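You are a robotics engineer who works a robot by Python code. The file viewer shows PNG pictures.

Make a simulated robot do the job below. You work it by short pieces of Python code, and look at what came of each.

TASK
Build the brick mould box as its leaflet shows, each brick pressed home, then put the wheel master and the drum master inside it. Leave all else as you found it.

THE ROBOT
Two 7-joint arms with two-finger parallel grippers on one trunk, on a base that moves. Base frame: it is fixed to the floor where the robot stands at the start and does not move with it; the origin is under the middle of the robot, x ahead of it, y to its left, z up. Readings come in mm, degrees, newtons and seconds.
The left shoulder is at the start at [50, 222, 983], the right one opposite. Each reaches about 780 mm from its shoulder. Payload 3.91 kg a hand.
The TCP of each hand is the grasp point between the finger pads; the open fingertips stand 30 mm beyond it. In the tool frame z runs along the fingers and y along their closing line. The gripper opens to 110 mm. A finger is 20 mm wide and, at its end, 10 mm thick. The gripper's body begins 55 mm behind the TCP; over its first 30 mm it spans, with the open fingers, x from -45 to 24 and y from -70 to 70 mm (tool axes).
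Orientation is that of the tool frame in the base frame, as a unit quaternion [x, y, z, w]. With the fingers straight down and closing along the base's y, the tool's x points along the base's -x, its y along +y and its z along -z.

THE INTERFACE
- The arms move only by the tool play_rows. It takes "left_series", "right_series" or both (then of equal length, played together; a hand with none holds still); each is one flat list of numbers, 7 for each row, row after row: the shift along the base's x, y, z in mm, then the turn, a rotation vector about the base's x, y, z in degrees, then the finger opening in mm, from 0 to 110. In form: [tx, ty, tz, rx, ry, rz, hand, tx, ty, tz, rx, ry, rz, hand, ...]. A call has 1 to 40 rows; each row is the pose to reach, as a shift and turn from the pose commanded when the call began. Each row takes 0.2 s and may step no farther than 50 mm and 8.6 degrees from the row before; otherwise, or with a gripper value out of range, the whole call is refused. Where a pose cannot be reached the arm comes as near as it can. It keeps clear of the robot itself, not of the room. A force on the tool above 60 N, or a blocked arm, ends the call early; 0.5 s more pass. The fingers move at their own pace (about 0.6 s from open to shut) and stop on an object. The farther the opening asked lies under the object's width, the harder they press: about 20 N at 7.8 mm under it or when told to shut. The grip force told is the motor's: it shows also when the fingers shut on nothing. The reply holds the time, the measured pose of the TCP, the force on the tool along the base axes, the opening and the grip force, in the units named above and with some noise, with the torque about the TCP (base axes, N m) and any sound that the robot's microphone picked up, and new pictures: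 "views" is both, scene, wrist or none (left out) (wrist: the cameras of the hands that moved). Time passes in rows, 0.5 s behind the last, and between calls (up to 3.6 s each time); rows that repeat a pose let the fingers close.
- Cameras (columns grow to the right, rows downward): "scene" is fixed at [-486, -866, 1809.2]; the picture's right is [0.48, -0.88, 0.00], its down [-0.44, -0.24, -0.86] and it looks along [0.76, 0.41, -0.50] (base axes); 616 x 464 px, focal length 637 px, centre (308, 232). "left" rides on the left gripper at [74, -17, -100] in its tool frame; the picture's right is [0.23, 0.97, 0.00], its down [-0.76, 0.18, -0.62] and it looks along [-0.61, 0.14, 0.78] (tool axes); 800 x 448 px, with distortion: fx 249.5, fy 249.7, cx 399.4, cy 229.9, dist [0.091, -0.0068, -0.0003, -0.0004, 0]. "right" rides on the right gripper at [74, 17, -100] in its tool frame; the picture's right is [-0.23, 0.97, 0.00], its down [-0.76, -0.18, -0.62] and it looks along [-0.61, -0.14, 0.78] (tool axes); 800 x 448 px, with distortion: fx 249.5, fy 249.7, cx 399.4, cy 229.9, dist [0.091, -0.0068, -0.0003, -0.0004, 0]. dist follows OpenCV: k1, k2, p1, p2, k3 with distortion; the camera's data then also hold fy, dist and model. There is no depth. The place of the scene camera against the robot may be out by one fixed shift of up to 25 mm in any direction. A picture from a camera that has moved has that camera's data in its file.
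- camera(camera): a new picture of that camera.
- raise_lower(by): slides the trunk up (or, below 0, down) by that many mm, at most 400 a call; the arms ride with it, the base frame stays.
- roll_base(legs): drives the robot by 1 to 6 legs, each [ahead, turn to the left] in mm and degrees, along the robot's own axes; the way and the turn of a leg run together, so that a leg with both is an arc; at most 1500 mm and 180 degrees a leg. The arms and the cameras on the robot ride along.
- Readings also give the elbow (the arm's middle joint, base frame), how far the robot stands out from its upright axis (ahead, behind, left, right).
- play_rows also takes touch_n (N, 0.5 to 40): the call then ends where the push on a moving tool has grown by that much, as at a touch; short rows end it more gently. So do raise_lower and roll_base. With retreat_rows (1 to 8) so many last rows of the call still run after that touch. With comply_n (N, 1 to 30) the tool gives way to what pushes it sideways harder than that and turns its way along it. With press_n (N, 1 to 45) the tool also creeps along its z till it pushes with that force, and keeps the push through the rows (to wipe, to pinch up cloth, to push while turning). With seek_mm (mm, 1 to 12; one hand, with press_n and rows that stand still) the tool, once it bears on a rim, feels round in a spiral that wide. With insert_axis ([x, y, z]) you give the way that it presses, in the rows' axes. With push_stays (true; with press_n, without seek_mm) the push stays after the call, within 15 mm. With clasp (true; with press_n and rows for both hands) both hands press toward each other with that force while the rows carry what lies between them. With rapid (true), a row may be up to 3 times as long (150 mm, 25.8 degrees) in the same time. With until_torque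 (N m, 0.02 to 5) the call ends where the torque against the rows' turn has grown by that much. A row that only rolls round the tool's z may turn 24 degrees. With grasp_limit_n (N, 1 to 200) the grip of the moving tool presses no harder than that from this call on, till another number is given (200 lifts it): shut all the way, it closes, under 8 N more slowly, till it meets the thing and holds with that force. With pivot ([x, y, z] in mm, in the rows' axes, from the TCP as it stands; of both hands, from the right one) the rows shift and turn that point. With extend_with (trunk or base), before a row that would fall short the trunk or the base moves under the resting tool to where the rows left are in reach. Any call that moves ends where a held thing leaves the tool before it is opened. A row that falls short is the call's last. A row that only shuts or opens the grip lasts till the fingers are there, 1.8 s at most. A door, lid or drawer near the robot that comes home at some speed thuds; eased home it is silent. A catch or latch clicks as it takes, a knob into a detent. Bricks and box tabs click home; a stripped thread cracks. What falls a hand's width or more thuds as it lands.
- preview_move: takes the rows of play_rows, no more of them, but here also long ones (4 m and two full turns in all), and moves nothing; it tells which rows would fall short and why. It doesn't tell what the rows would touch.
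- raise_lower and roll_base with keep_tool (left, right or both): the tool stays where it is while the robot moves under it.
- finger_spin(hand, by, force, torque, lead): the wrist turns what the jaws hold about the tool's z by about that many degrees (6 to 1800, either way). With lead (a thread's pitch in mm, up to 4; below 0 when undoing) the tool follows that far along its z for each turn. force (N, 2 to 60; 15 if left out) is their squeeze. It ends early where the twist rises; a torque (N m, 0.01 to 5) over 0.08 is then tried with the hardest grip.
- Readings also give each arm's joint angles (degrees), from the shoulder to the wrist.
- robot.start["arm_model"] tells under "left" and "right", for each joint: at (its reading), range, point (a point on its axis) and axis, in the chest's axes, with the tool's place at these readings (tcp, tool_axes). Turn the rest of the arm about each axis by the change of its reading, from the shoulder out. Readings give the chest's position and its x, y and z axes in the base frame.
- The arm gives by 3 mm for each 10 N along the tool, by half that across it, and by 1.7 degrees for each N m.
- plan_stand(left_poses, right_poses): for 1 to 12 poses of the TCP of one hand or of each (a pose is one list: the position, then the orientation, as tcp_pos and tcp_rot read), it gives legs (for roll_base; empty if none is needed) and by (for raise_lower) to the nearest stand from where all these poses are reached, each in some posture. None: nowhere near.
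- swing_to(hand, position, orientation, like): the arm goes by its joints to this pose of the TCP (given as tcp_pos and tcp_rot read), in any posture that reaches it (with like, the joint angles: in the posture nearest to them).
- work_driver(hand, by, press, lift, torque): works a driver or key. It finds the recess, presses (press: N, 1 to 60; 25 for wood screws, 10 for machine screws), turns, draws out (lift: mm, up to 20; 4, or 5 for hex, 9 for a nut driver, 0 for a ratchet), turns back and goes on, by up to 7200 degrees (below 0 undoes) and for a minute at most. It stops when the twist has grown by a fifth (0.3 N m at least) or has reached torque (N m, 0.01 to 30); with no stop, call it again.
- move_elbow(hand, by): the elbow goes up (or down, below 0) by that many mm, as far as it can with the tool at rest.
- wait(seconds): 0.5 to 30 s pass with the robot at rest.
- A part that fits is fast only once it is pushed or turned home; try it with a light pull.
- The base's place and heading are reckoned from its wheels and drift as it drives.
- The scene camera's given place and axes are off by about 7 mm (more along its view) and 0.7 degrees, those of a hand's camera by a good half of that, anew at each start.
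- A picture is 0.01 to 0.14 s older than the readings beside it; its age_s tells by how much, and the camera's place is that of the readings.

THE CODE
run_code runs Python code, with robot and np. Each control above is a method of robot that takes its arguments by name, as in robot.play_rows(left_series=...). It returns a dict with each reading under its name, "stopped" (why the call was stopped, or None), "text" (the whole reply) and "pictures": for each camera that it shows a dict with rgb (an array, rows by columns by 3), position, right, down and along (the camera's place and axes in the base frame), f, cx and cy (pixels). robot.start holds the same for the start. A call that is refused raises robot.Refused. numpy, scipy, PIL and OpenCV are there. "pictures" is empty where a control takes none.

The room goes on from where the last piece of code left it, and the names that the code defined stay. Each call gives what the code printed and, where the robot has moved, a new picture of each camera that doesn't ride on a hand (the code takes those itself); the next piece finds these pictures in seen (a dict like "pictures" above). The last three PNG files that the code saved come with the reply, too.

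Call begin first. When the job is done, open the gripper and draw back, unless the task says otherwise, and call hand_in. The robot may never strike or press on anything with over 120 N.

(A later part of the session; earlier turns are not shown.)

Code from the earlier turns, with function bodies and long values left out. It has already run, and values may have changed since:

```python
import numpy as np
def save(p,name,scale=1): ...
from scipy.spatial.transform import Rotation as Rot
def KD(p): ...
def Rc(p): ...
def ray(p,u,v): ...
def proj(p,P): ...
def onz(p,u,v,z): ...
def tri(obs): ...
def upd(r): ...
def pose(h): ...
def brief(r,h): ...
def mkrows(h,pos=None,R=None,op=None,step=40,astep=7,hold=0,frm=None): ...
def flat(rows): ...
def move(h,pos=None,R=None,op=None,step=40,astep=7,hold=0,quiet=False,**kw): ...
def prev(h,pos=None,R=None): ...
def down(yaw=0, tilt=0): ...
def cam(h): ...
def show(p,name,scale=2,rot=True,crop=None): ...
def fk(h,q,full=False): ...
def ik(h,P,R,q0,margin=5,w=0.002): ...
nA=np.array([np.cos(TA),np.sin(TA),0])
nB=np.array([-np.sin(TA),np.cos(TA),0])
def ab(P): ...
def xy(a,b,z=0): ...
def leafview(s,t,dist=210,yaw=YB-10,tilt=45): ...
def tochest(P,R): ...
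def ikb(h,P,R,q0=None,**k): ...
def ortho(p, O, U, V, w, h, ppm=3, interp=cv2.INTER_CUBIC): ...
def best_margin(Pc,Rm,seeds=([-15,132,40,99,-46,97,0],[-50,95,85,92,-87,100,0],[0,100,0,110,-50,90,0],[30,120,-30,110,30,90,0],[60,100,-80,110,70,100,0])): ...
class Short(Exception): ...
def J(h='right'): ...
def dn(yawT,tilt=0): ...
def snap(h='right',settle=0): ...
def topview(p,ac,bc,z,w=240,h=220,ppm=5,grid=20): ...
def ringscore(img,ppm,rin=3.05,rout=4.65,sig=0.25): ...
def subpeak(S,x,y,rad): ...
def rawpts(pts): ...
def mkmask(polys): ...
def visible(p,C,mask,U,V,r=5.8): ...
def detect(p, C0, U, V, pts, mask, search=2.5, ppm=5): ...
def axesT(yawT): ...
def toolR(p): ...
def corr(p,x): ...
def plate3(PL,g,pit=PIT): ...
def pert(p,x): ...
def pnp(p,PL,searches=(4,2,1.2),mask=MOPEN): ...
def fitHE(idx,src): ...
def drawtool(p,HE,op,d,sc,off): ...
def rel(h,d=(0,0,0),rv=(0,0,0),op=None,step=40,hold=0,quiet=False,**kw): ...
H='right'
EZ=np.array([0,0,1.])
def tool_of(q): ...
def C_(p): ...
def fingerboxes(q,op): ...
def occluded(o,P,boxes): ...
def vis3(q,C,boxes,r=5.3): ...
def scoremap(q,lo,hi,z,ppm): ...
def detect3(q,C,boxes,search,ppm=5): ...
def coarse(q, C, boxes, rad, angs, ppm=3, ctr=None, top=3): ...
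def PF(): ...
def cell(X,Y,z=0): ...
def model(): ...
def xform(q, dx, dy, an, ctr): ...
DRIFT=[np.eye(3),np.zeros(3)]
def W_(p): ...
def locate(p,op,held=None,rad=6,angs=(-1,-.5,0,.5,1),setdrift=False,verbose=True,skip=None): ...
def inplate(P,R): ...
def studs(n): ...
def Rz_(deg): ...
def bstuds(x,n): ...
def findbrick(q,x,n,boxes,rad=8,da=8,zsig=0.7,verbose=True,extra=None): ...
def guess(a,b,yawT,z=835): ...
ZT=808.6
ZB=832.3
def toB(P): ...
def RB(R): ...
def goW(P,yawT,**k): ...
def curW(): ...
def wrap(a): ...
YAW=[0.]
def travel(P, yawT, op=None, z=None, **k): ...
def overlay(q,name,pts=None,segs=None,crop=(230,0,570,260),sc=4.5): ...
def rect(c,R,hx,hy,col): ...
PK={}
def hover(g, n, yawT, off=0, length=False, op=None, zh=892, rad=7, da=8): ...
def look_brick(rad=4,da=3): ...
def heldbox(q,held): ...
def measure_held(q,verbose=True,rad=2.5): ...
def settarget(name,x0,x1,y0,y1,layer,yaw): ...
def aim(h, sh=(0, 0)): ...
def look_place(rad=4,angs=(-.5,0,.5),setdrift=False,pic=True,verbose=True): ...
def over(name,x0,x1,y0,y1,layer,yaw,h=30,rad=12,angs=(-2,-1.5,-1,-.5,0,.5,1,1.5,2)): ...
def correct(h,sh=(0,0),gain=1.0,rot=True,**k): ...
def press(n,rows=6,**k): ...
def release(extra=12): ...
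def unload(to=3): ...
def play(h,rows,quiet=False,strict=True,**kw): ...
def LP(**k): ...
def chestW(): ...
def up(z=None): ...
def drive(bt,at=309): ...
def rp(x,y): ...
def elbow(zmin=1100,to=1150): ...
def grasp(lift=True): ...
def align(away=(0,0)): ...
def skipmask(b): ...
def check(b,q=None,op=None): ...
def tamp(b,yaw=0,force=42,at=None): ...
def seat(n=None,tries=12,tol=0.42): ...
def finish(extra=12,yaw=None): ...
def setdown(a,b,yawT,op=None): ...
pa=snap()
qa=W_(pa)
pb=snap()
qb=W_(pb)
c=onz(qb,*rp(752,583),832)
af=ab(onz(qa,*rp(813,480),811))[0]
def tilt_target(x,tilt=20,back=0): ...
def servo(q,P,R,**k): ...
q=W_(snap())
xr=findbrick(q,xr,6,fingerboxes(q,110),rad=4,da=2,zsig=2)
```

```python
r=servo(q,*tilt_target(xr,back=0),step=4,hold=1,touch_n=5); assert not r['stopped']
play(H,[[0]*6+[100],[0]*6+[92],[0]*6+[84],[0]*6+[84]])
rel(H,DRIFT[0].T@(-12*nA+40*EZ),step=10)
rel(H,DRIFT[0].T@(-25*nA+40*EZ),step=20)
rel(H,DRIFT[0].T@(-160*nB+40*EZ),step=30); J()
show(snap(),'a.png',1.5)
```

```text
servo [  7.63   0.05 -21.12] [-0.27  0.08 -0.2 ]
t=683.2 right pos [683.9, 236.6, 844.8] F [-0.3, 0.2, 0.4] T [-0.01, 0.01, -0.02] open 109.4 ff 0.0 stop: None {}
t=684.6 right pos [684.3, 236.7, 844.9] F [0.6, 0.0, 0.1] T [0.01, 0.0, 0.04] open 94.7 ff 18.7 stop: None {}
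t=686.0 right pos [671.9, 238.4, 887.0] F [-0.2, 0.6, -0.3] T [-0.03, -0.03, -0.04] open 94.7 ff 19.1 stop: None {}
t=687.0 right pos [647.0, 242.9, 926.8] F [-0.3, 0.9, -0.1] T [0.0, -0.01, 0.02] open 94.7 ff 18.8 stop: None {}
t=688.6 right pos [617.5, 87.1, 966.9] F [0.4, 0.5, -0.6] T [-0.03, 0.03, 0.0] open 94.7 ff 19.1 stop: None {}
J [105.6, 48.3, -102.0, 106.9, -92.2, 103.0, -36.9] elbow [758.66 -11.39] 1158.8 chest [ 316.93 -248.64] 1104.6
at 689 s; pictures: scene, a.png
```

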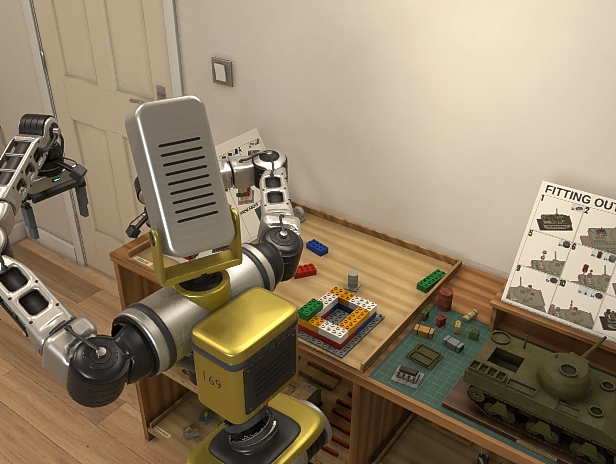

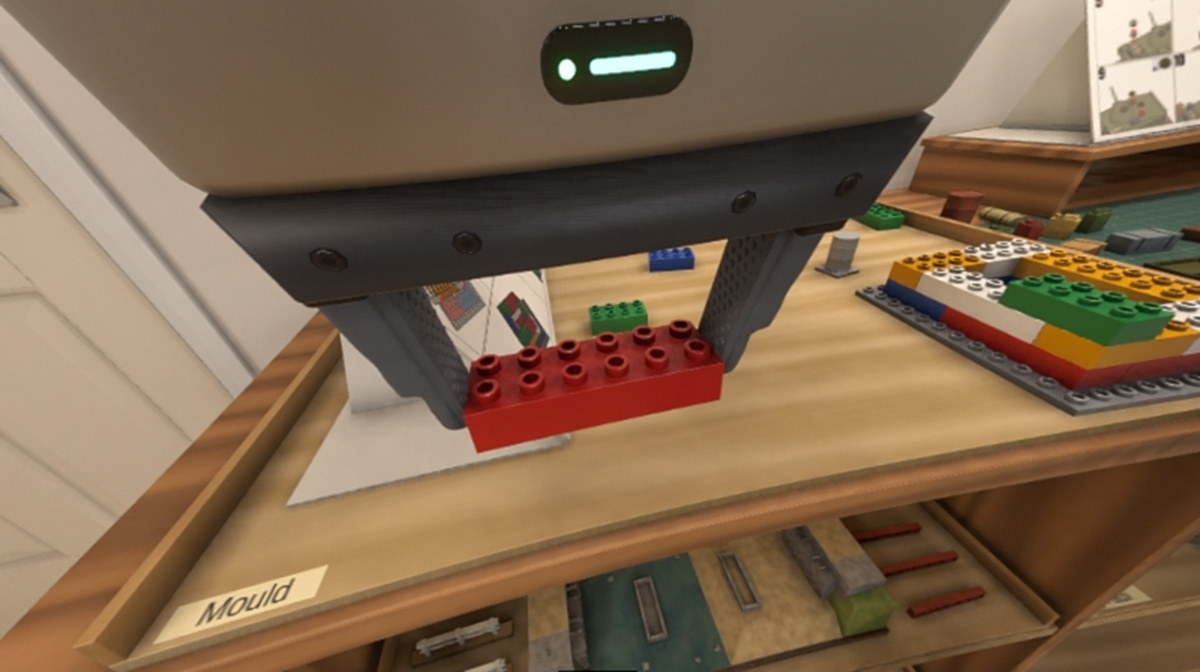

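```python
drive(-590,at=311)
move(H,toB(xy(690,-50,960)),RB(dn(3.6,20)),step=30); J()
move(H,toB(xy(690,-50,862)),RB(dn(3.6,20)),step=20,hold=1); J()
r=rel(H,(0,0,-24),step=2,touch_n=3); assert r['stopped']
play(H,[[0]*6+[110]]*3)
rel(H,(0,0,70),step=14)
move(H,toB(xy(700,-50,950)),RB(dn(0,0)),step=30); YAW[0]=0; elbow()
hover(guess(699,-50,93.6),6,-86.4,op=48,zh=895,rad=12)
```

```text
drove [[-335.0363174285616, 0]] None (array([ 309.21, -594.92]), np.float64(89.87949579862065))
t=694.3 right pos [692.4, -153.5, 960.1] F [-1.0, 0.5, -0.5] T [0.01, 0.0, -0.04] open 94.7 ff 19.4 stop: None {}
J [101.5, 44.2, -103.2, 69.8, -99.3, 94.8, -70.0] elbow [ 731.87 -334.68] 1146.1 chest [ 303.03 -588.63] 1104.4
t=695.8 right pos [692.3, -158.8, 858.9] F [0.3, 0.3, -0.6] T [0.01, 0.0, -0.01] open 94.7 ff 19.1 stop: None {}
J [90.9, 44.1, -105.1, 69.7, -102.9, 84.4, -65.5] elbow [ 729.74 -330.23] 1103.3 chest [ 303.05 -588.73] 1104.4
t=698.4 right pos [691.3, -158.9, 846.2] F [0.0, -0.5, 0.7] T [-0.05, 0.03, 0.02] open 94.7 ff 19.4 stop: stopped in row 10 (right hand): the force on the tool changed by as much as was asked; the commanded pose now lies on the row's line, as far along as the tool got {}
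t=699.3 right pos [690.8, -158.9, 844.1] F [-0.4, -0.4, -0.5] T [0.02, -0.03, 0.01] open 109.5 ff 0.1 stop: None {}
t=700.8 right pos [692.4, -158.8, 914.4] F [0.0, 0.7, 0.2] T [-0.01, -0.03, -0.01] open 109.5 ff 0.0 stop: None {}
t=702.0 right pos [700.2, -158.4, 950.6] F [0.1, 0.6, 1.6] T [0.03, 0.0, -0.01] open 109.5 ff 0.1 stop: None {}
t=706.8 right pos [701.7, -159.8, 894.4] F [-0.8, -1.0, 1.0] T [0.0, 0.0, 0.0] open 48.0 ff 0.0 stop: None {}
J [91.6, 48.8, -97.2, 61.7, -86.1, 85.2, 9.1] elbow [ 747.43 -347.27] 1109.4 chest [ 303.16 -588.81] 1103.3
brick [697.9  -53.77] z 832.09 yawT 93.44 coarse [(-1.5, -3.5, 0.0, 3.87), (-0.25, 12.0, 0.0, 3.09)] n 12 med 0.02 max 0.14
to grasp [ -2.45  -2.15 -48.69] [-0.07 -0.12 -0.11]
at 707 s; pictures: scene, h.png
```

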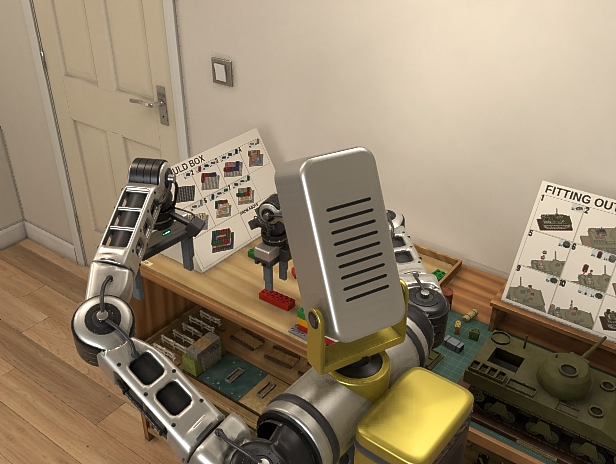

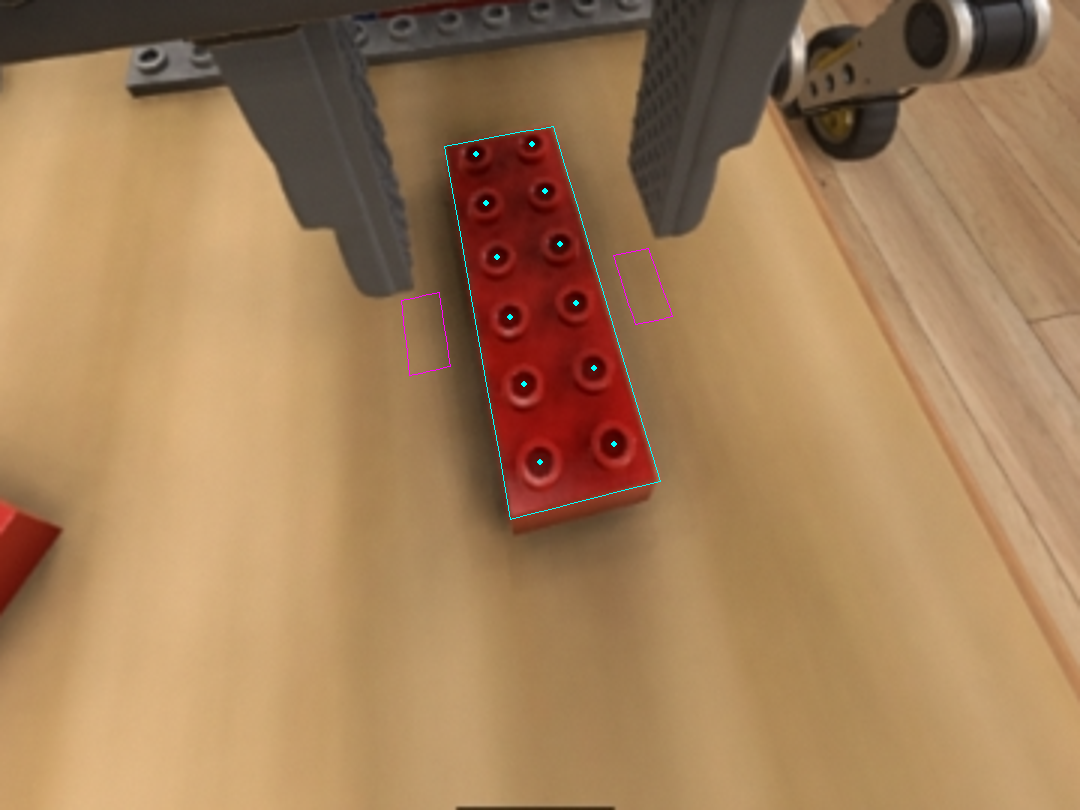

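```python
TRAVEL=960
grasp()
over('r6b',5,11,7,9,3,0,h=36,rad=12); align((1,0))
```

```text
brick [697.64 -53.01] z 832.00 yawT 93.34 coarse [(0.0, 1.0, 0.0, 3.91), (-3.0, -3.0, -2.0, -9.0)] n 12 med 0.06 max 0.24
to grasp [  0.29  -0.6  -48.83] [-0.11 -0.01 -0.2 ]
brick [698.07 -53.97] z 831.91 yawT 93.43 coarse [(0.25, -0.75, 0.0, 3.88), (-3.0, -3.0, -2.0, -9.0)] n 12 med 0.04 max 0.23
to grasp [  1.14  -0.06 -12.92] [-0.   -0.14 -0.15]
t=709.4 right pos [700.3, -159.5, 845.5] F [0.7, 0.8, -0.2] T [0.03, -0.03, 0.0] open 48.0 ff 0.0 stop: None {}
t=710.8 right pos [700.2, -159.5, 845.4] F [0.1, -0.2, -0.4] T [-0.01, 0.0, 0.01] open 30.6 ff 19.1 stop: None {}
brick [699.04 -54.09] z 878.44 yawT -86.79 coarse [(0.0, -0.5, 0.0, 4.0), (-2.5, -2.5, -2.0, -9.0)] n 12 med 0.05 max 0.22
held in tool [-0.59  0.05 13.46] yaw 0.11
t=717.2 right pos [730.8, -295.1, 925.0] F [-0.1, 0.4, 0.8] T [0.03, 0.03, 0.0] open 30.6 ff 19.5 stop: None {}
J [94.7, 77.3, -93.6, 94.5, -88.8, 90.7, -74.2] elbow [ 818.19 -479.04] 1111.9 chest [ 302.47 -588.91] 1106.1
plate: coarse [(0.0, -1.67, 0.0, 4.2), (-12.0, 1.67, -2.0, 1.75)] n 45 med 0.07 bad 0
drift [-10.07  16.35   0.18] 2.73
  brick vs seat [ 2.17  2.85 34.42] yaw 0.27 tilt [0.14 0.23] held [-0.89  0.17 13.98]
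  brick vs seat [ 3.14  0.37 27.66] yaw -0.13 tilt [-0.04  0.05] held [-0.79  0.19 13.82]
  brick vs seat [ 2.72 -0.21 12.28] yaw -0.11 tilt [-0.    0.08] held [-0.79  0.19 13.83]
  brick vs seat [-0.25 -0.44  7.04] yaw -0.09 tilt [0.   0.07] held [-0.78  0.2  13.82]
at 720 s; pictures: scene, h.png, p.png
```

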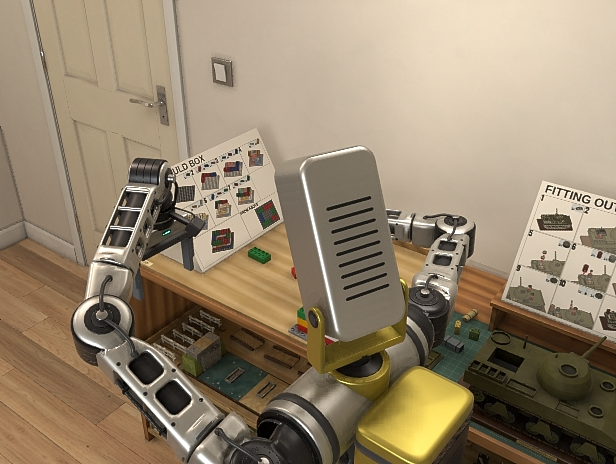

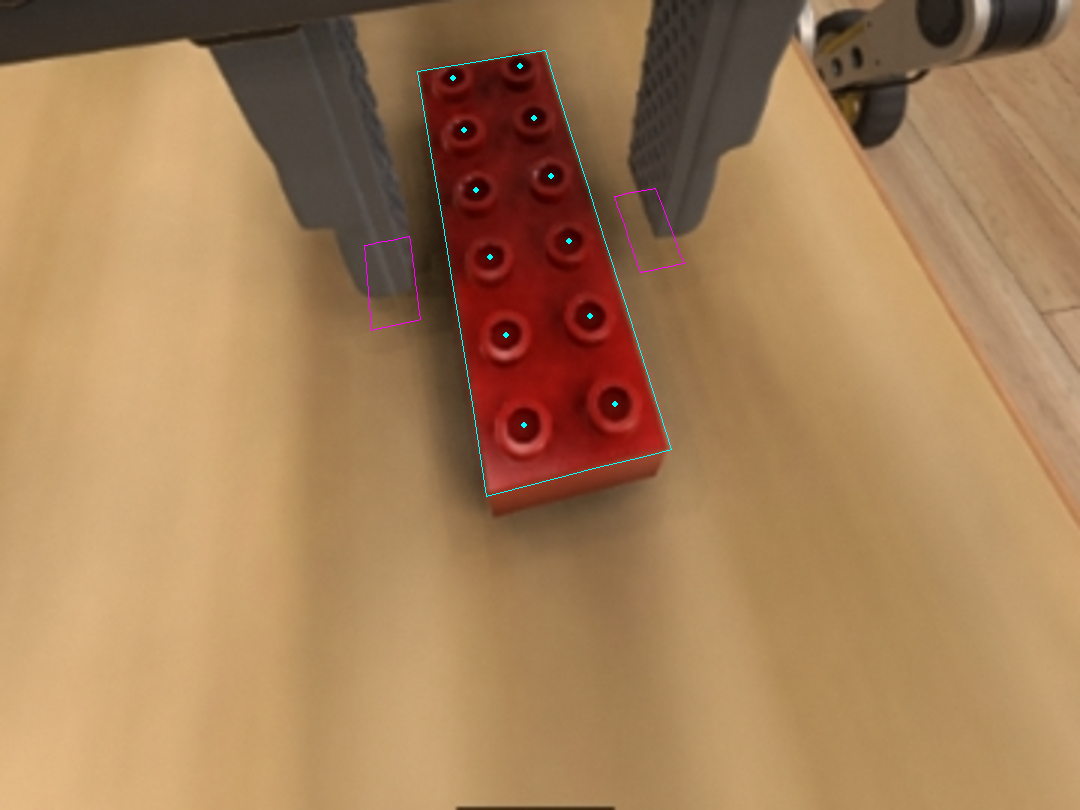

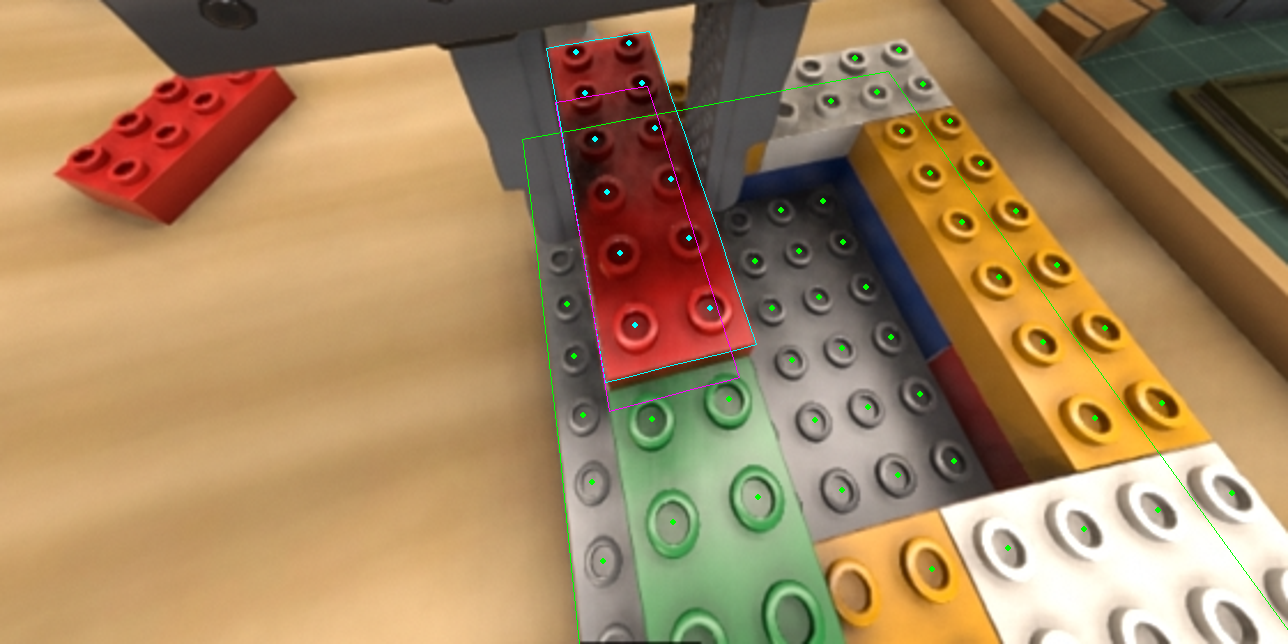

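```python
if seat():
    finish()
    travel(xy(880,-260,965),-100,op=48); elbow()
    drive(-320,at=311)
    hover(guess(965,18,79),4,-101,op=48,zh=895,rad=12)
```

```text
brick vs seat [0.04 0.02 3.6 ] yaw -0.05 tilt [0.04 0.01] held [-0.76  0.2  13.79]
  brick vs seat [-0.11 -0.    3.42] yaw -0.08 tilt [ 0.17 -0.13] held [-0.68  0.21 13.64]
t=724.2 right pos [726.1, -299.3, 894.1] F [0.7, -4.2, 19.7] T [-0.15, -0.05, 0.05] open 30.6 ff 18.9 stop: None {}
unloaded [2.6, 1.7, 3.8]
brick [ 750.65 -180.93] z 880.20 yawT 1.37 coarse [(1.0, -0.25, 0.0, 3.53), (-2.5, -2.5, -1.0, -9.0)] n 12 med 0.06 max 0.19
CHECK ('r6b', 5, 11, 7, 9, 3) off seat [-0.17  0.01  3.1 ]
to tamp [ -1.19  -1.08 -10.44]
t=734.2 right pos [728.0, -299.1, 906.7] F [2.6, -7.5, 40.6] T [-0.44, 0.0, 0.01] open 0.0 ff 15.6 stop: None {'heard': 'click'}
  >> ['heard: click']
unloaded [-1.3, 1.2, 2.6]
brick [ 750.74 -180.85] z 877.13 yawT 1.32 coarse [(0.0, 0.0, 0.0, 4.33), (-2.5, -2.5, -1.0, -9.0)] n 12 med 0.06 max 0.16
CHECK ('r6b', 5, 11, 7, 9, 3) off seat [-0.07  0.09  0.03]
tamp (True, array([-0.07,  0.09,  0.03]))
t=744.8 right pos [839.2, -399.7, 965.1] F [-0.1, 0.6, 0.4] T [-0.01, -0.01, 0.04] open 48.2 ff 0.0 stop: None {}
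J [90.7, 92.9, -81.4, 87.4, -90.7, 99.5, 4.5] elbow [ 823.18 -559.11] 1107.2 chest [ 302.93 -589.35] 1105.0
drove [[275.26383298071653, 0]] None (array([ 309.96, -315.25]), np.float64(90.07841848003623))
t=750.3 right pos [974.6, -142.2, 895.4] F [0.3, -0.3, 0.3] T [-0.01, -0.01, 0.0] open 48.2 ff 0.1 stop: None {}
J [80.7, 88.5, -84.6, 64.3, -88.6, 86.5, -13.1] elbow [ 840.37 -253.3 ] 1104.2 chest [ 314.89 -309.29] 1104.3
brick [962.78  23.04] z 832.35 yawT 79.22 coarse [(-1.5, 5.25, 0.0, 4.19), (-6.75, -9.75, 0.0, 2.89)] n 8 med 0.06 max 0.19
to grasp [ -1.96   6.61 -49.22] [0.03 0.07 0.36]
at 750 s; pictures: scene, p.png, d.png, h.png
```

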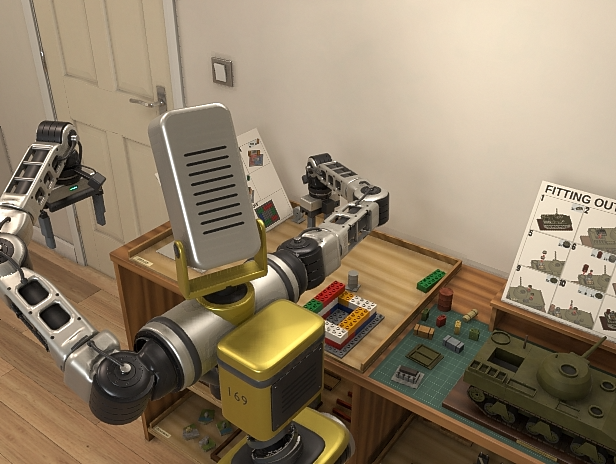

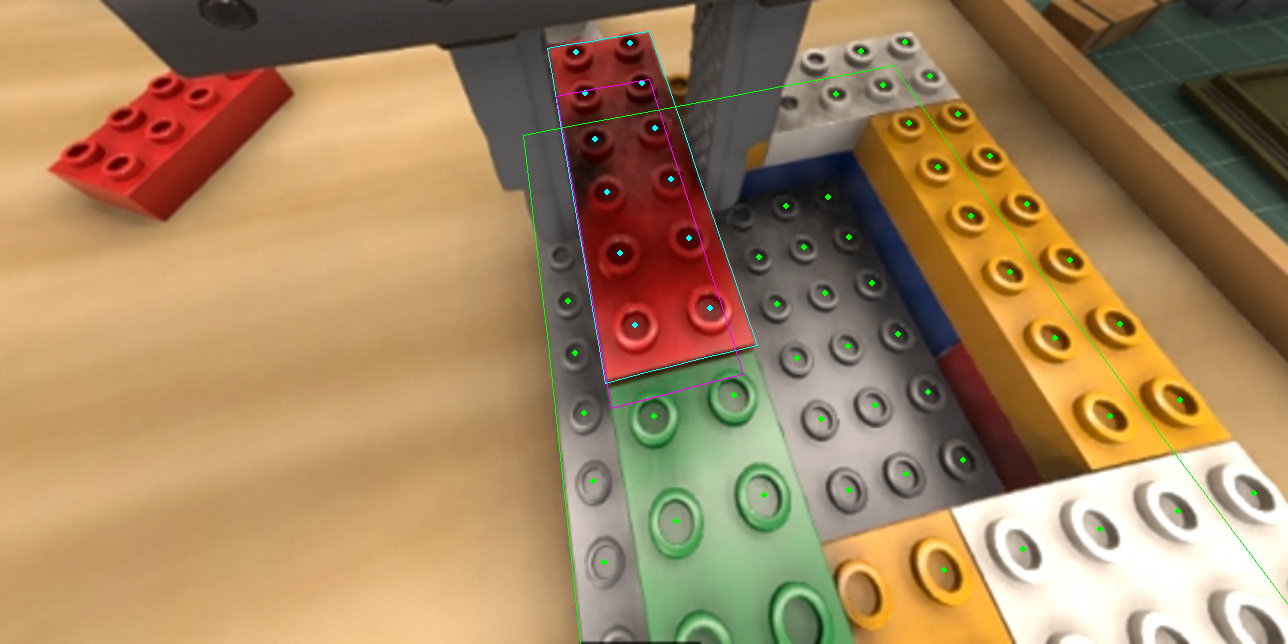

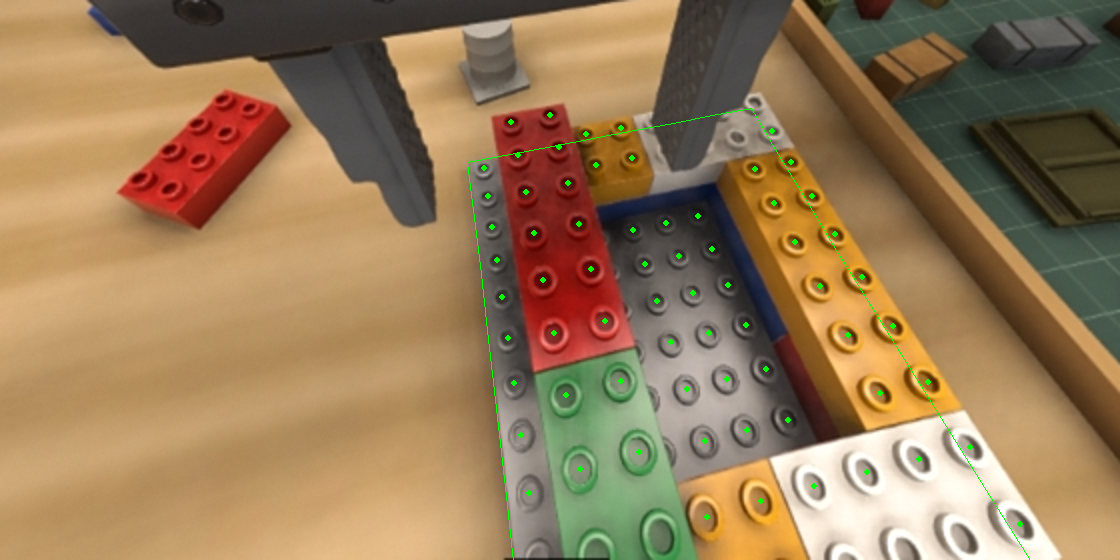

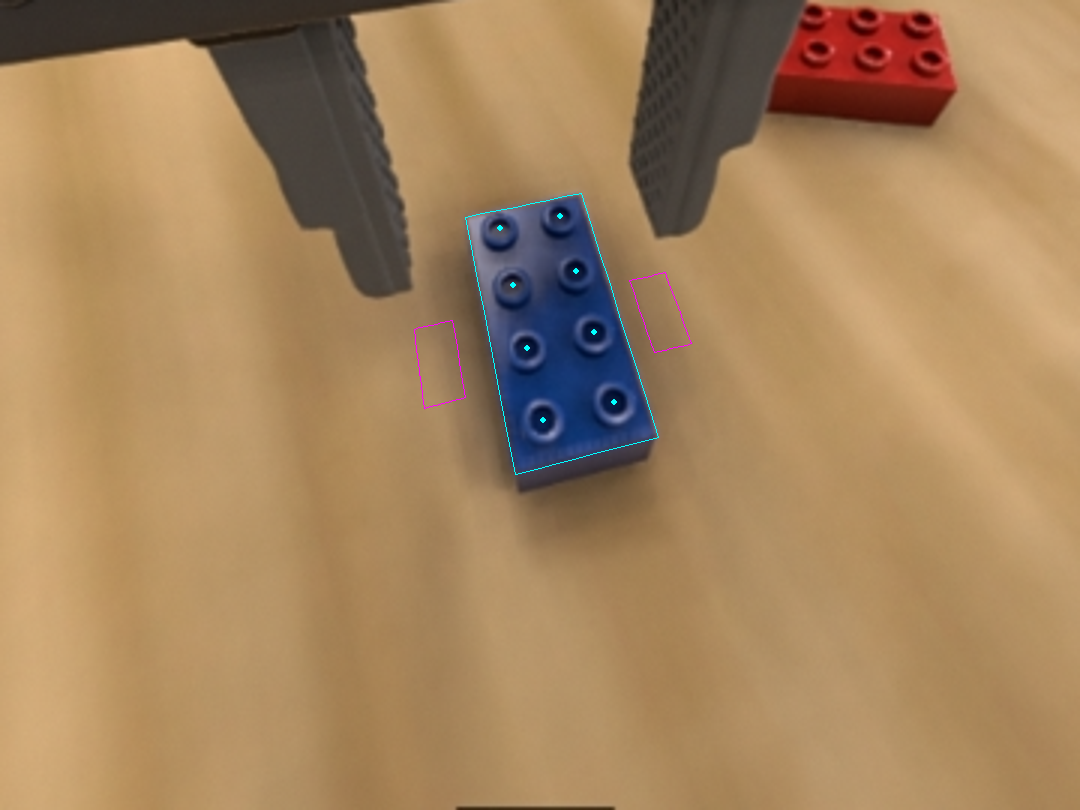

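```python
grasp()
travel(xy(780,50,965),-90); elbow()
drive(-600,at=311)
over('b4a',1,3,3,7,3,-90,h=36,rad=12); align((0,-1))
if seat(): finish()
```

```text
brick [963.15  24.24] z 831.90 yawT 79.33 coarse [(0.5, 1.25, 0.0, 3.8), (-3.0, -3.0, -2.0, -9.0)] n 8 med 0.11 max 0.28
to grasp [  0.58  -0.18 -49.41] [-0.02  0.01 -0.09]
brick [962.83  23.19] z 832.73 yawT 79.28 coarse [(-0.5, -1.25, 0.0, 3.86), (-3.0, -3.0, -2.0, -9.0)] n 8 med 0.08 max 0.17
to grasp [  0.03  -0.39 -13.57] [ 0.03  0.01 -0.03]
t=753.1 right pos [972.6, -134.7, 845.2] F [-0.5, 0.2, -0.3] T [-0.02, 0.01, 0.01] open 48.2 ff 0.1 stop: None {}
t=754.5 right pos [972.6, -134.7, 845.5] F [-0.4, 0.4, 0.0] T [0.01, 0.0, 0.03] open 30.8 ff 19.1 stop: None {}
brick [962.86  23.71] z 879.03 yawT -100.73 coarse [(0.0, 0.0, 0.0, 3.82), (-2.5, -2.5, -2.0, -9.0)] n 8 med 0.08 max 0.30
held in tool [ 0.31  0.12 12.46] yaw 0.42
t=759.1 right pos [797.3, -76.2, 967.2] F [0.7, 0.5, -0.4] T [0.02, 0.01, -0.02] open 30.8 ff 19.1 stop: None {}
J [82.0, 87.2, -72.1, 101.1, -88.1, 99.8, 14.1] elbow [ 835.42 -247.42] 1106.5 chest [ 314.89 -309.29] 1104.3
drove [[-285.0475318205725, 0]] None (array([ 310.28, -606.18]), np.float64(90.02666873301895))
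t=764.5 right pos [623.9, -330.2, 924.2] F [0.4, 0.3, 0.3] T [-0.02, -0.04, 0.01] open 30.8 ff 19.3 stop: None {}
J [76.2, 76.4, -72.7, 115.4, -91.3, 94.9, 37.6] elbow [ 817.11 -487.27] 1086.6 chest [ 301.77 -600.71] 1105.1
plate: coarse [(2.33, -1.33, 0.0, 4.71), (-12.0, 1.0, -1.0, 2.24)] n 57 med 0.07 bad 1
drift [-9.35 12.53 -0.39] 2.76
  brick vs seat [-2.81  0.54 34.13] yaw 0.18 tilt [ 0.09 -0.11] held [ 0.33  0.12 12.66]
  brick vs seat [ 0.09 -2.81 27.35] yaw 0.18 tilt [ 0.05 -0.13] held [ 0.34  0.12 12.64]
  brick vs seat [ 0.51 -3.65 11.7 ] yaw 0.15 tilt [ 0.06 -0.11] held [ 0.37  0.11 12.59]
  brick vs seat [-0.79 -0.29  7.33] yaw 0.13 tilt [ 0.06 -0.07] held [ 0.34  0.11 12.64]
  brick vs seat [-0.07  0.03  3.63] yaw -0.05 tilt [ 0.17 -0.02] held [ 0.26  0.09 12.77]
  brick vs seat [-0.1   0.06  3.18] yaw -0.04 tilt [ 0.18 -0.11] held [ 0.29  0.1  12.74]
t=771.6 right pos [626.1, -331.5, 888.6] F [0.5, -3.9, 24.6] T [-0.05, 0.01, 0.02] open 30.8 ff 19.0 stop: None {'heard': 'click'}
  >> ['heard: click']
unloaded [0.3, -0.2, 2.1]
brick [ 655.84 -231.13] z 876.95 yawT 91.25 coarse [(-0.25, 0.25, 0.0, 4.09), (-2.5, -2.5, -1.0, -9.0)] n 8 med 0.04 max 0.15
CHECK ('b4a', 1, 3, 3, 7, 3) off seat [-0.17  0.13 -0.15]
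at 778 s; pictures: scene, h.png, p.png, d.png
```

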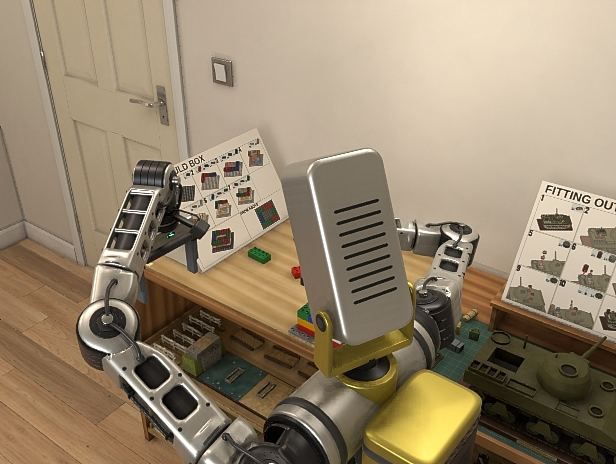

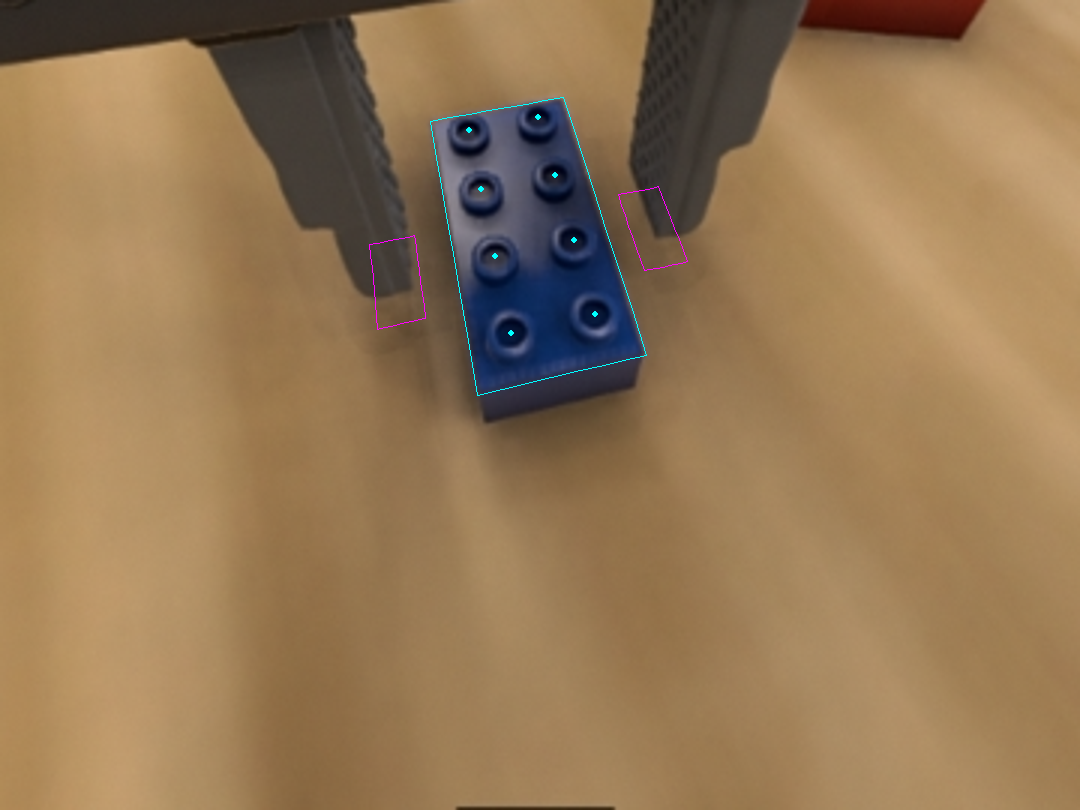

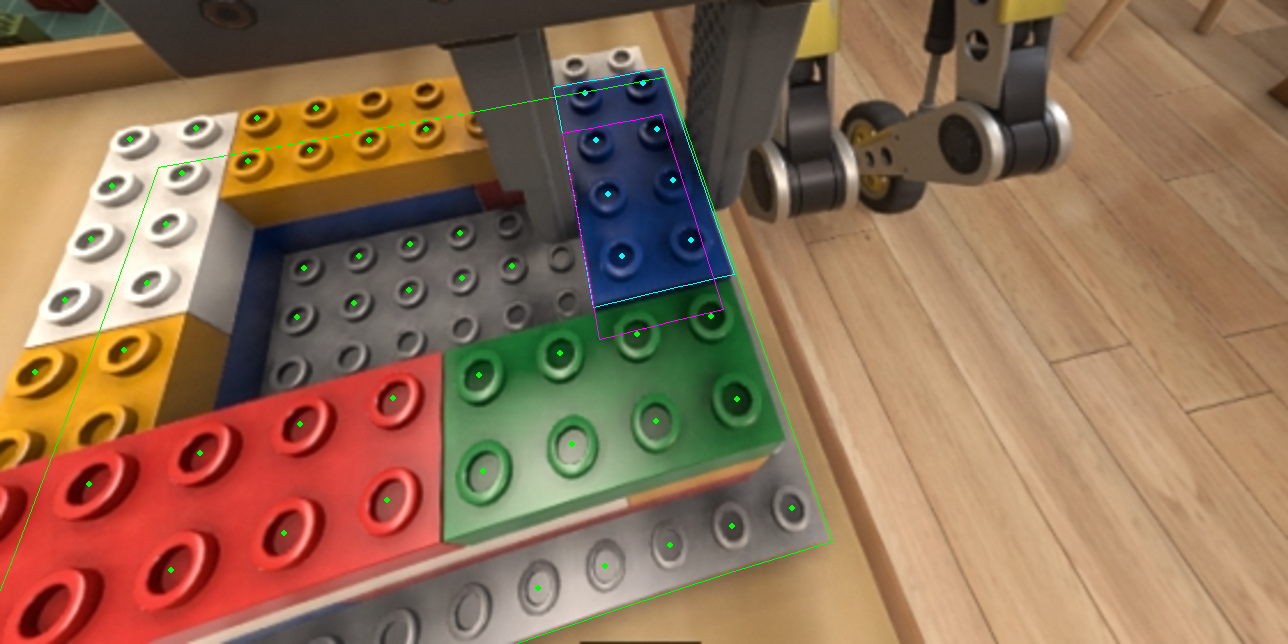

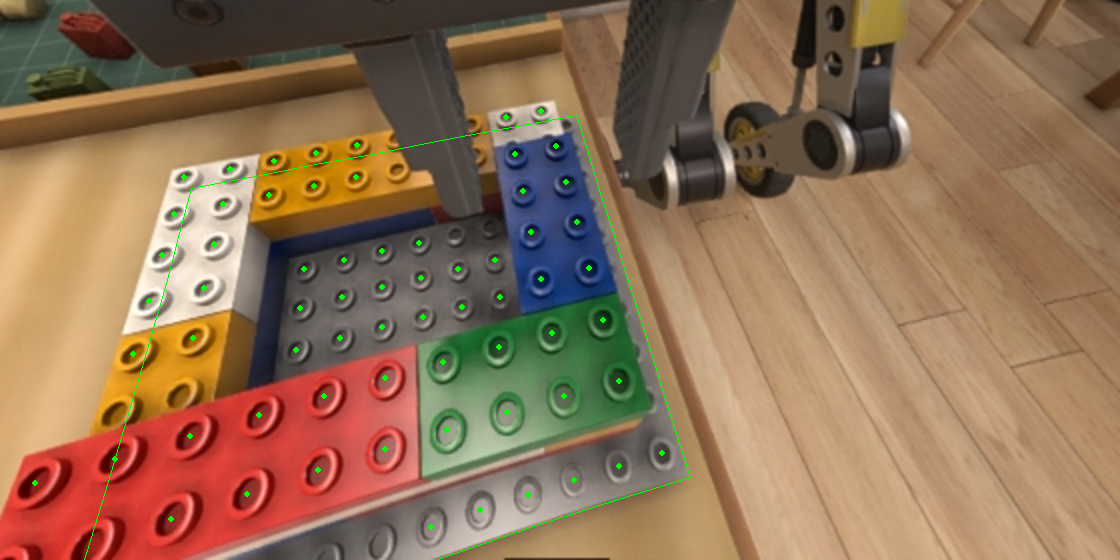

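```python
travel(xy(800,-230,965),-85,op=48); elbow()
drive(-340,at=311)
hover(guess(820,110,95),4,-85,op=48,zh=900,rad=14,da=20)
```

```text
t=780.4 right pos [769.0, -356.2, 966.1] F [-0.5, -0.2, -0.3] T [-0.04, -0.01, -0.04] open 47.7 ff 0.0 stop: None {}
J [76.4, 85.3, -65.8, 94.7, -90.2, 100.7, 4.1] elbow [ 822.62 -531.63] 1103.5 chest [ 302.06 -599.87] 1105.6
drove [[265.00997062737224, 0]] None (array([ 308.44, -345.7 ]), np.float64(89.97372851029601))
t=786.3 right pos [850.0, -26.1, 900.4] F [0.2, -0.2, -0.4] T [0.02, 0.03, 0.02] open 47.7 ff 0.2 stop: None {}
J [71.9, 68.9, -66.8, 71.1, -98.1, 94.0, -4.6] elbow [ 814.39 -193.69] 1074.6 chest [ 313.85 -340.53] 1105.0
brick [825.73 110.77] z 831.43 yawT 87.79 coarse [(5.75, 0.25, -7.0, 2.9), (-10.0, 3.0, -7.0, 1.62)] n 6 med 0.09 max 0.26
to grasp [  5.38  -0.65 -55.24] [ 0.08 -0.05 -7.42]
at 786 s; pictures: scene, h.png
```

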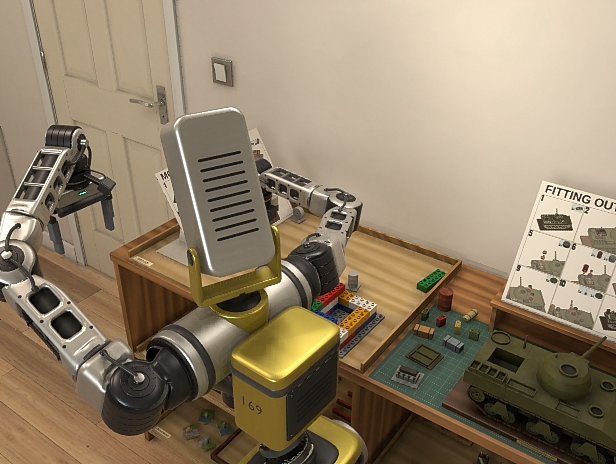

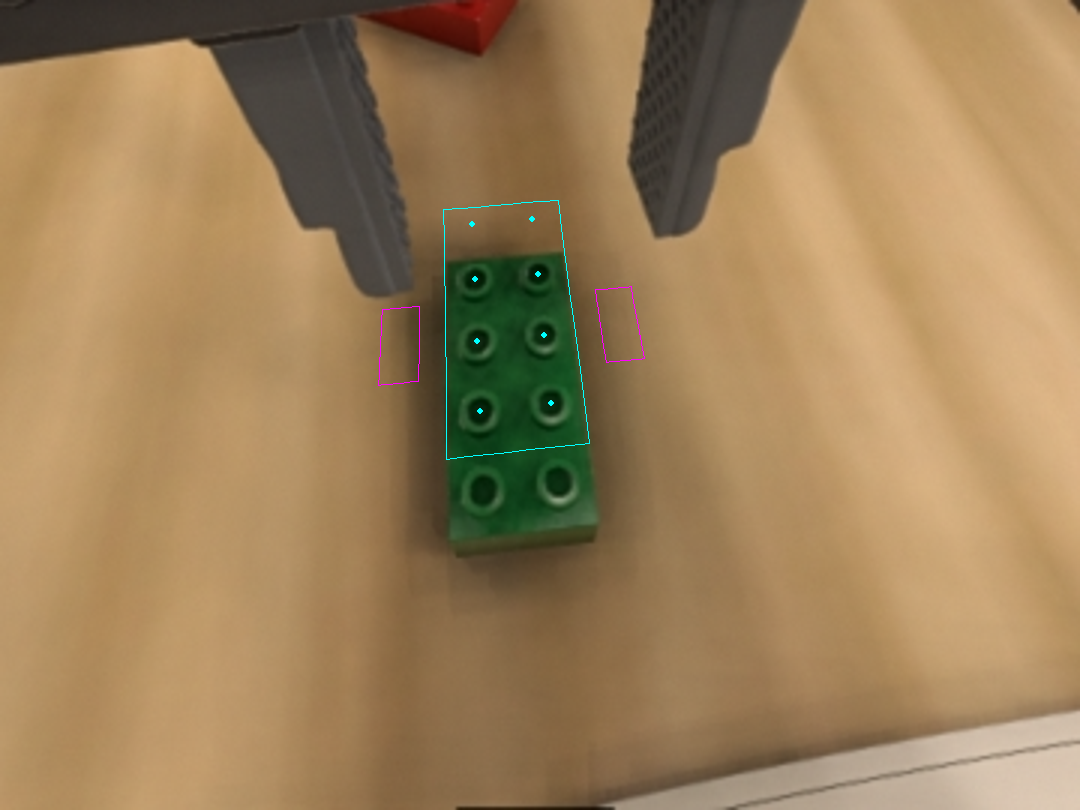

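```python
PK['x']=guess(826.3,126.8,87.8,ZB); x=look_brick(3,2)
print('leaflet foot',ab(onz(W_(snap()),580-800/3,270-768/3,811)))
grasp()
travel(xy(800,30,965),-90); elbow()
drive(-600,at=311)
over('g4b',9,11,3,7,3,-90,h=36,rad=12); align((0,-1))
```

```text
brick [826.36 126.64] z 831.16 yawT 87.76 coarse [(0.0, 0.25, 0.0, 3.87), (-3.0, -3.0, -2.0, -9.0)] n 8 med 0.06 max 0.28
to grasp [  8.9   14.84 -55.51] [ 0.08 -0.05 -7.45]
leaflet foot [780.26 199.35]
brick [826.06 127.2 ] z 831.85 yawT 87.52 coarse [(-0.25, 0.75, 0.0, 3.64), (-3.0, -3.0, -2.0, -9.0)] n 8 med 0.05 max 0.16
to grasp [  0.2   -0.33 -54.86] [ 0.07  0.15 -0.18]
brick [825.23 127.02] z 832.49 yawT 87.50 coarse [(-0.75, -0.25, 0.0, 3.26), (-3.0, -3.0, -2.0, -9.0)] n 8 med 0.06 max 0.31
to grasp [ -0.22   0.7  -11.95] [-0.2   0.03 -0.01]
t=789.3 right pos [858.9, -11.8, 846.9] F [0.0, -0.1, 0.6] T [0.0, 0.0, 0.0] open 47.7 ff 0.1 stop: None {}
t=790.7 right pos [859.0, -12.0, 846.9] F [-0.1, -0.8, 0.6] T [-0.03, 0.02, -0.02] open 30.7 ff 19.1 stop: None {}
brick [825.3  128.12] z 876.89 yawT -92.53 coarse [(0.5, 2.0, 0.0, 3.11), (-2.5, -2.5, -2.0, -9.0)] n 8 med 0.10 max 0.32
held in tool [ 1.54  0.11 14.03] yaw -0.00
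t=795.0 right pos [817.1, -101.0, 966.2] F [-0.1, 0.0, 0.8] T [-0.02, 0.0, 0.0] open 30.7 ff 19.1 stop: None {}
J [72.8, 85.0, -61.8, 94.7, -90.5, 101.1, 9.4] elbow [ 833.5  -270.09] 1102.4 chest [ 313.54 -339.76] 1104.8
drove [[-255.34805214015125, 0]] None (array([ 307.01, -602.69]), np.float64(89.7354474828089))
t=800.4 right pos [752.0, -353.0, 928.0] F [-0.6, 0.2, 0.5] T [0.0, 0.01, -0.01] open 30.7 ff 19.6 stop: None {}
J [68.0, 85.7, -64.3, 99.2, -91.1, 94.0, 11.4] elbow [ 821.55 -532.68] 1099.2 chest [ 300.37 -597.88] 1104.8
plate: coarse [(0.67, -0.67, -0.5, 4.53), (-12.0, 2.33, 2.0, 1.91)] n 63 med 0.08 bad 1
drift [-8.44 19.6  -0.14] 3.01
  brick vs seat [-1.63  0.77 36.53] yaw 0.45 tilt [ 0.15 -0.09] held [ 1.7   0.15 13.91]
  brick vs seat [ 0.65 -3.74 27.14] yaw -0.06 tilt [ 0.23 -0.11] held [ 1.68  0.15 13.94]
  brick vs seat [ 0.59 -3.16 12.42] yaw -0.15 tilt [ 0.2  -0.13] held [ 1.67  0.13 13.94]
  brick vs seat [-0.03  0.21  7.35] yaw -0.15 tilt [ 0.19 -0.12] held [ 1.63  0.12 14.02]
at 803 s; pictures: scene, h.png, p.png
```

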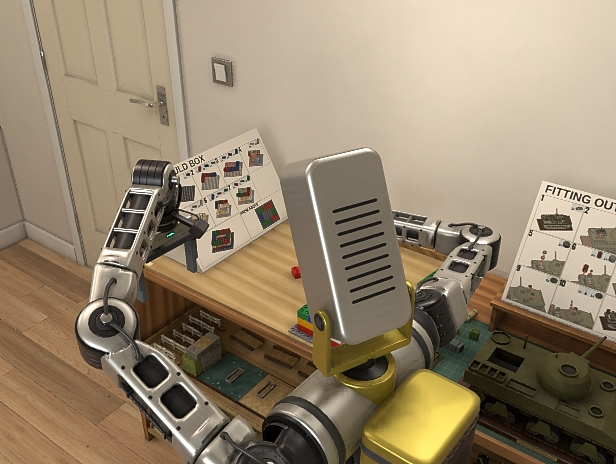

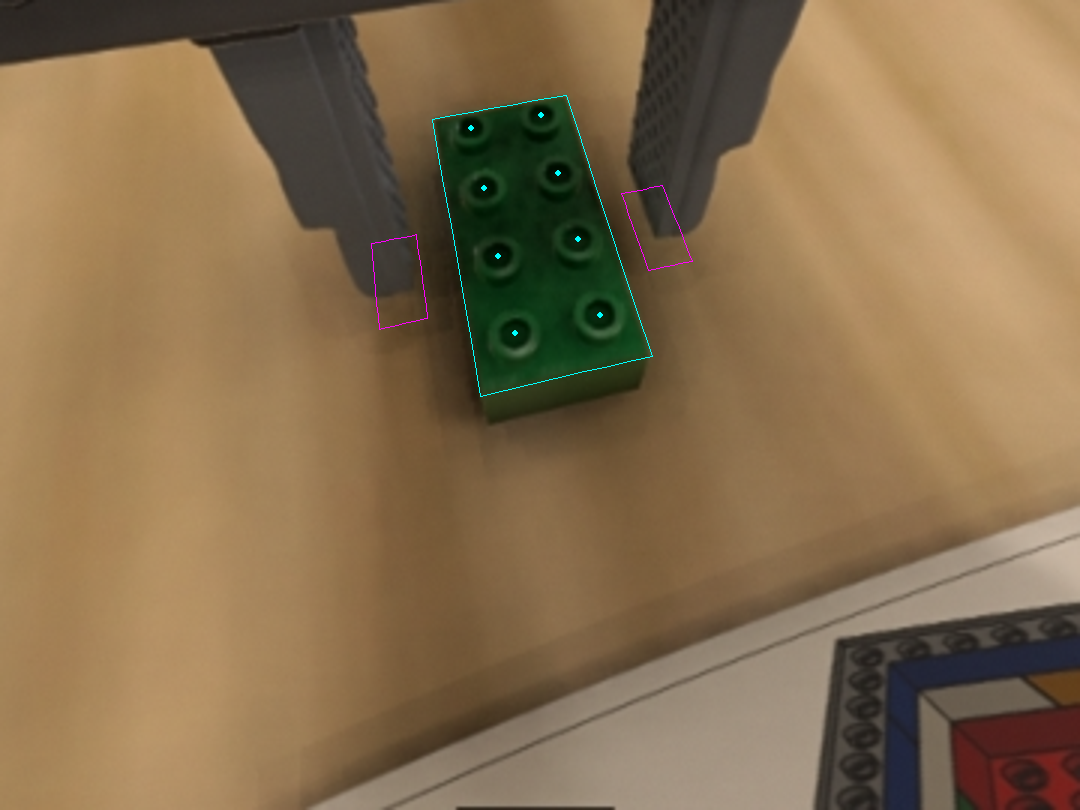

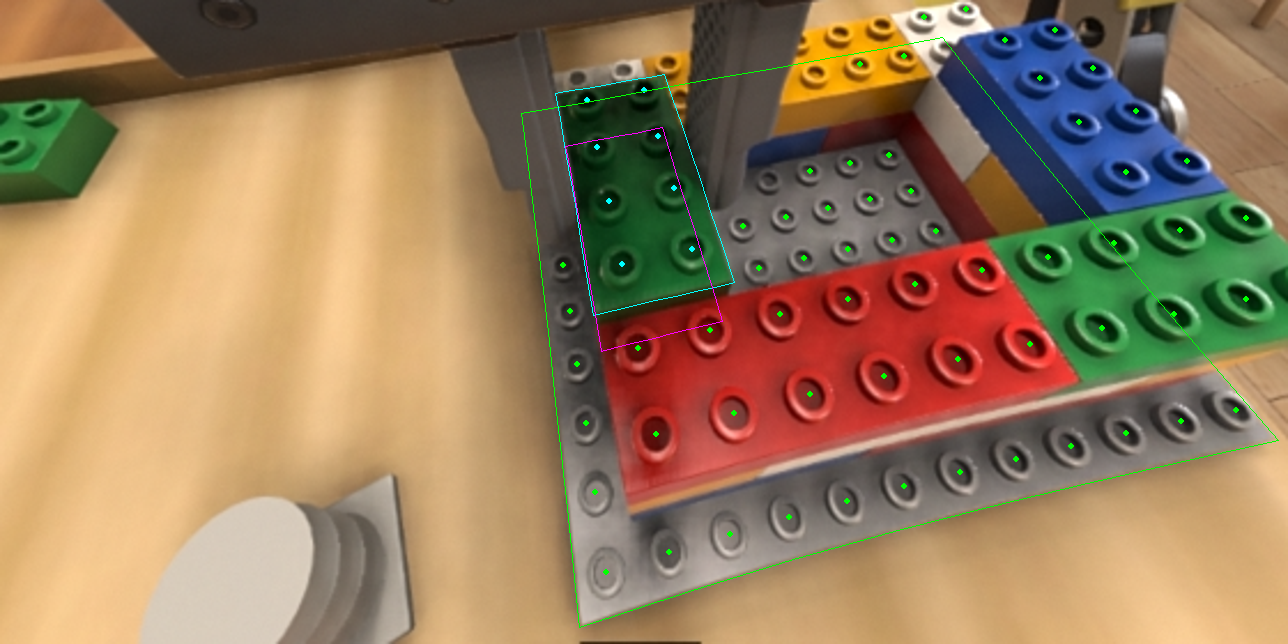

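```python
if seat():
    finish()
    travel(xy(820,-200,965),-122,op=80); elbow()
    drive(-440,at=311)
    hover(guess(845,-22,-32),4,-122,length=True,op=80,zh=895,rad=12)
```

```text
brick vs seat [-0.04  0.24  3.85] yaw -0.14 tilt [ 0.24 -0.13] held [ 1.61  0.12 14.05]
  brick vs seat [-0.06  0.34  3.27] yaw -0.18 tilt [ 0.11 -0.12] held [ 1.65  0.12 13.99]
t=807.4 right pos [752.6, -355.3, 890.3] F [-0.9, -2.1, 23.1] T [-0.06, 0.02, 0.04] open 30.6 ff 20.0 stop: None {'heard': 'click'}
  >> ['heard: click']
unloaded [-0.3, -1.5, 3.4]
brick [ 783.94 -228.15] z 876.89 yawT 91.32 coarse [(0.0, 0.0, 0.0, 3.71), (-2.5, -2.5, -1.0, -9.0)] n 8 med 0.04 max 0.26
CHECK ('g4b', 9, 11, 3, 7, 3) off seat [-0.04 -0.01 -0.21]
t=815.1 right pos [794.6, -330.9, 965.5] F [-0.8, 0.3, -0.2] T [0.0, 0.0, -0.01] open 79.8 ff 0.2 stop: None {}
J [71.5, 78.8, -58.1, 84.5, -95.0, 103.4, 36.2] elbow [ 818.74 -501.27] 1092.1 chest [ 301.93 -596.75] 1105.0
J [125.6, 78.8, -123.9, 84.6, -83.6, 92.0, 36.1] elbow [ 816.57 -504.6 ] 1143.0 chest [ 301.07 -597.08] 1110.9
drove [[164.47833984857039, 0]] None (array([ 307.51, -436.45]), np.float64(90.16053614312942))
t=822.7 right pos [852.7, -162.0, 896.7] F [-0.1, -1.1, 0.5] T [-0.02, 0.01, 0.0] open 79.8 ff 0.1 stop: None {}
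J [114.5, 77.4, -125.3, 78.1, -82.8, 80.1, 30.6] elbow [ 824.02 -328.03] 1131.7 chest [ 308.36 -428.8 ] 1110.9
brick [840.55 -22.85] z 832.67 yawT -31.31 coarse [(-4.75, -0.25, 1.0, 3.7), (7.75, -10.5, 1.0, 2.88)] n 8 med 0.04 max 0.11
to grasp [ -4.37   0.86 -50.36] [0.11 0.29 0.54]
at 823 s; pictures: scene, p.png, d.png, h.png
```

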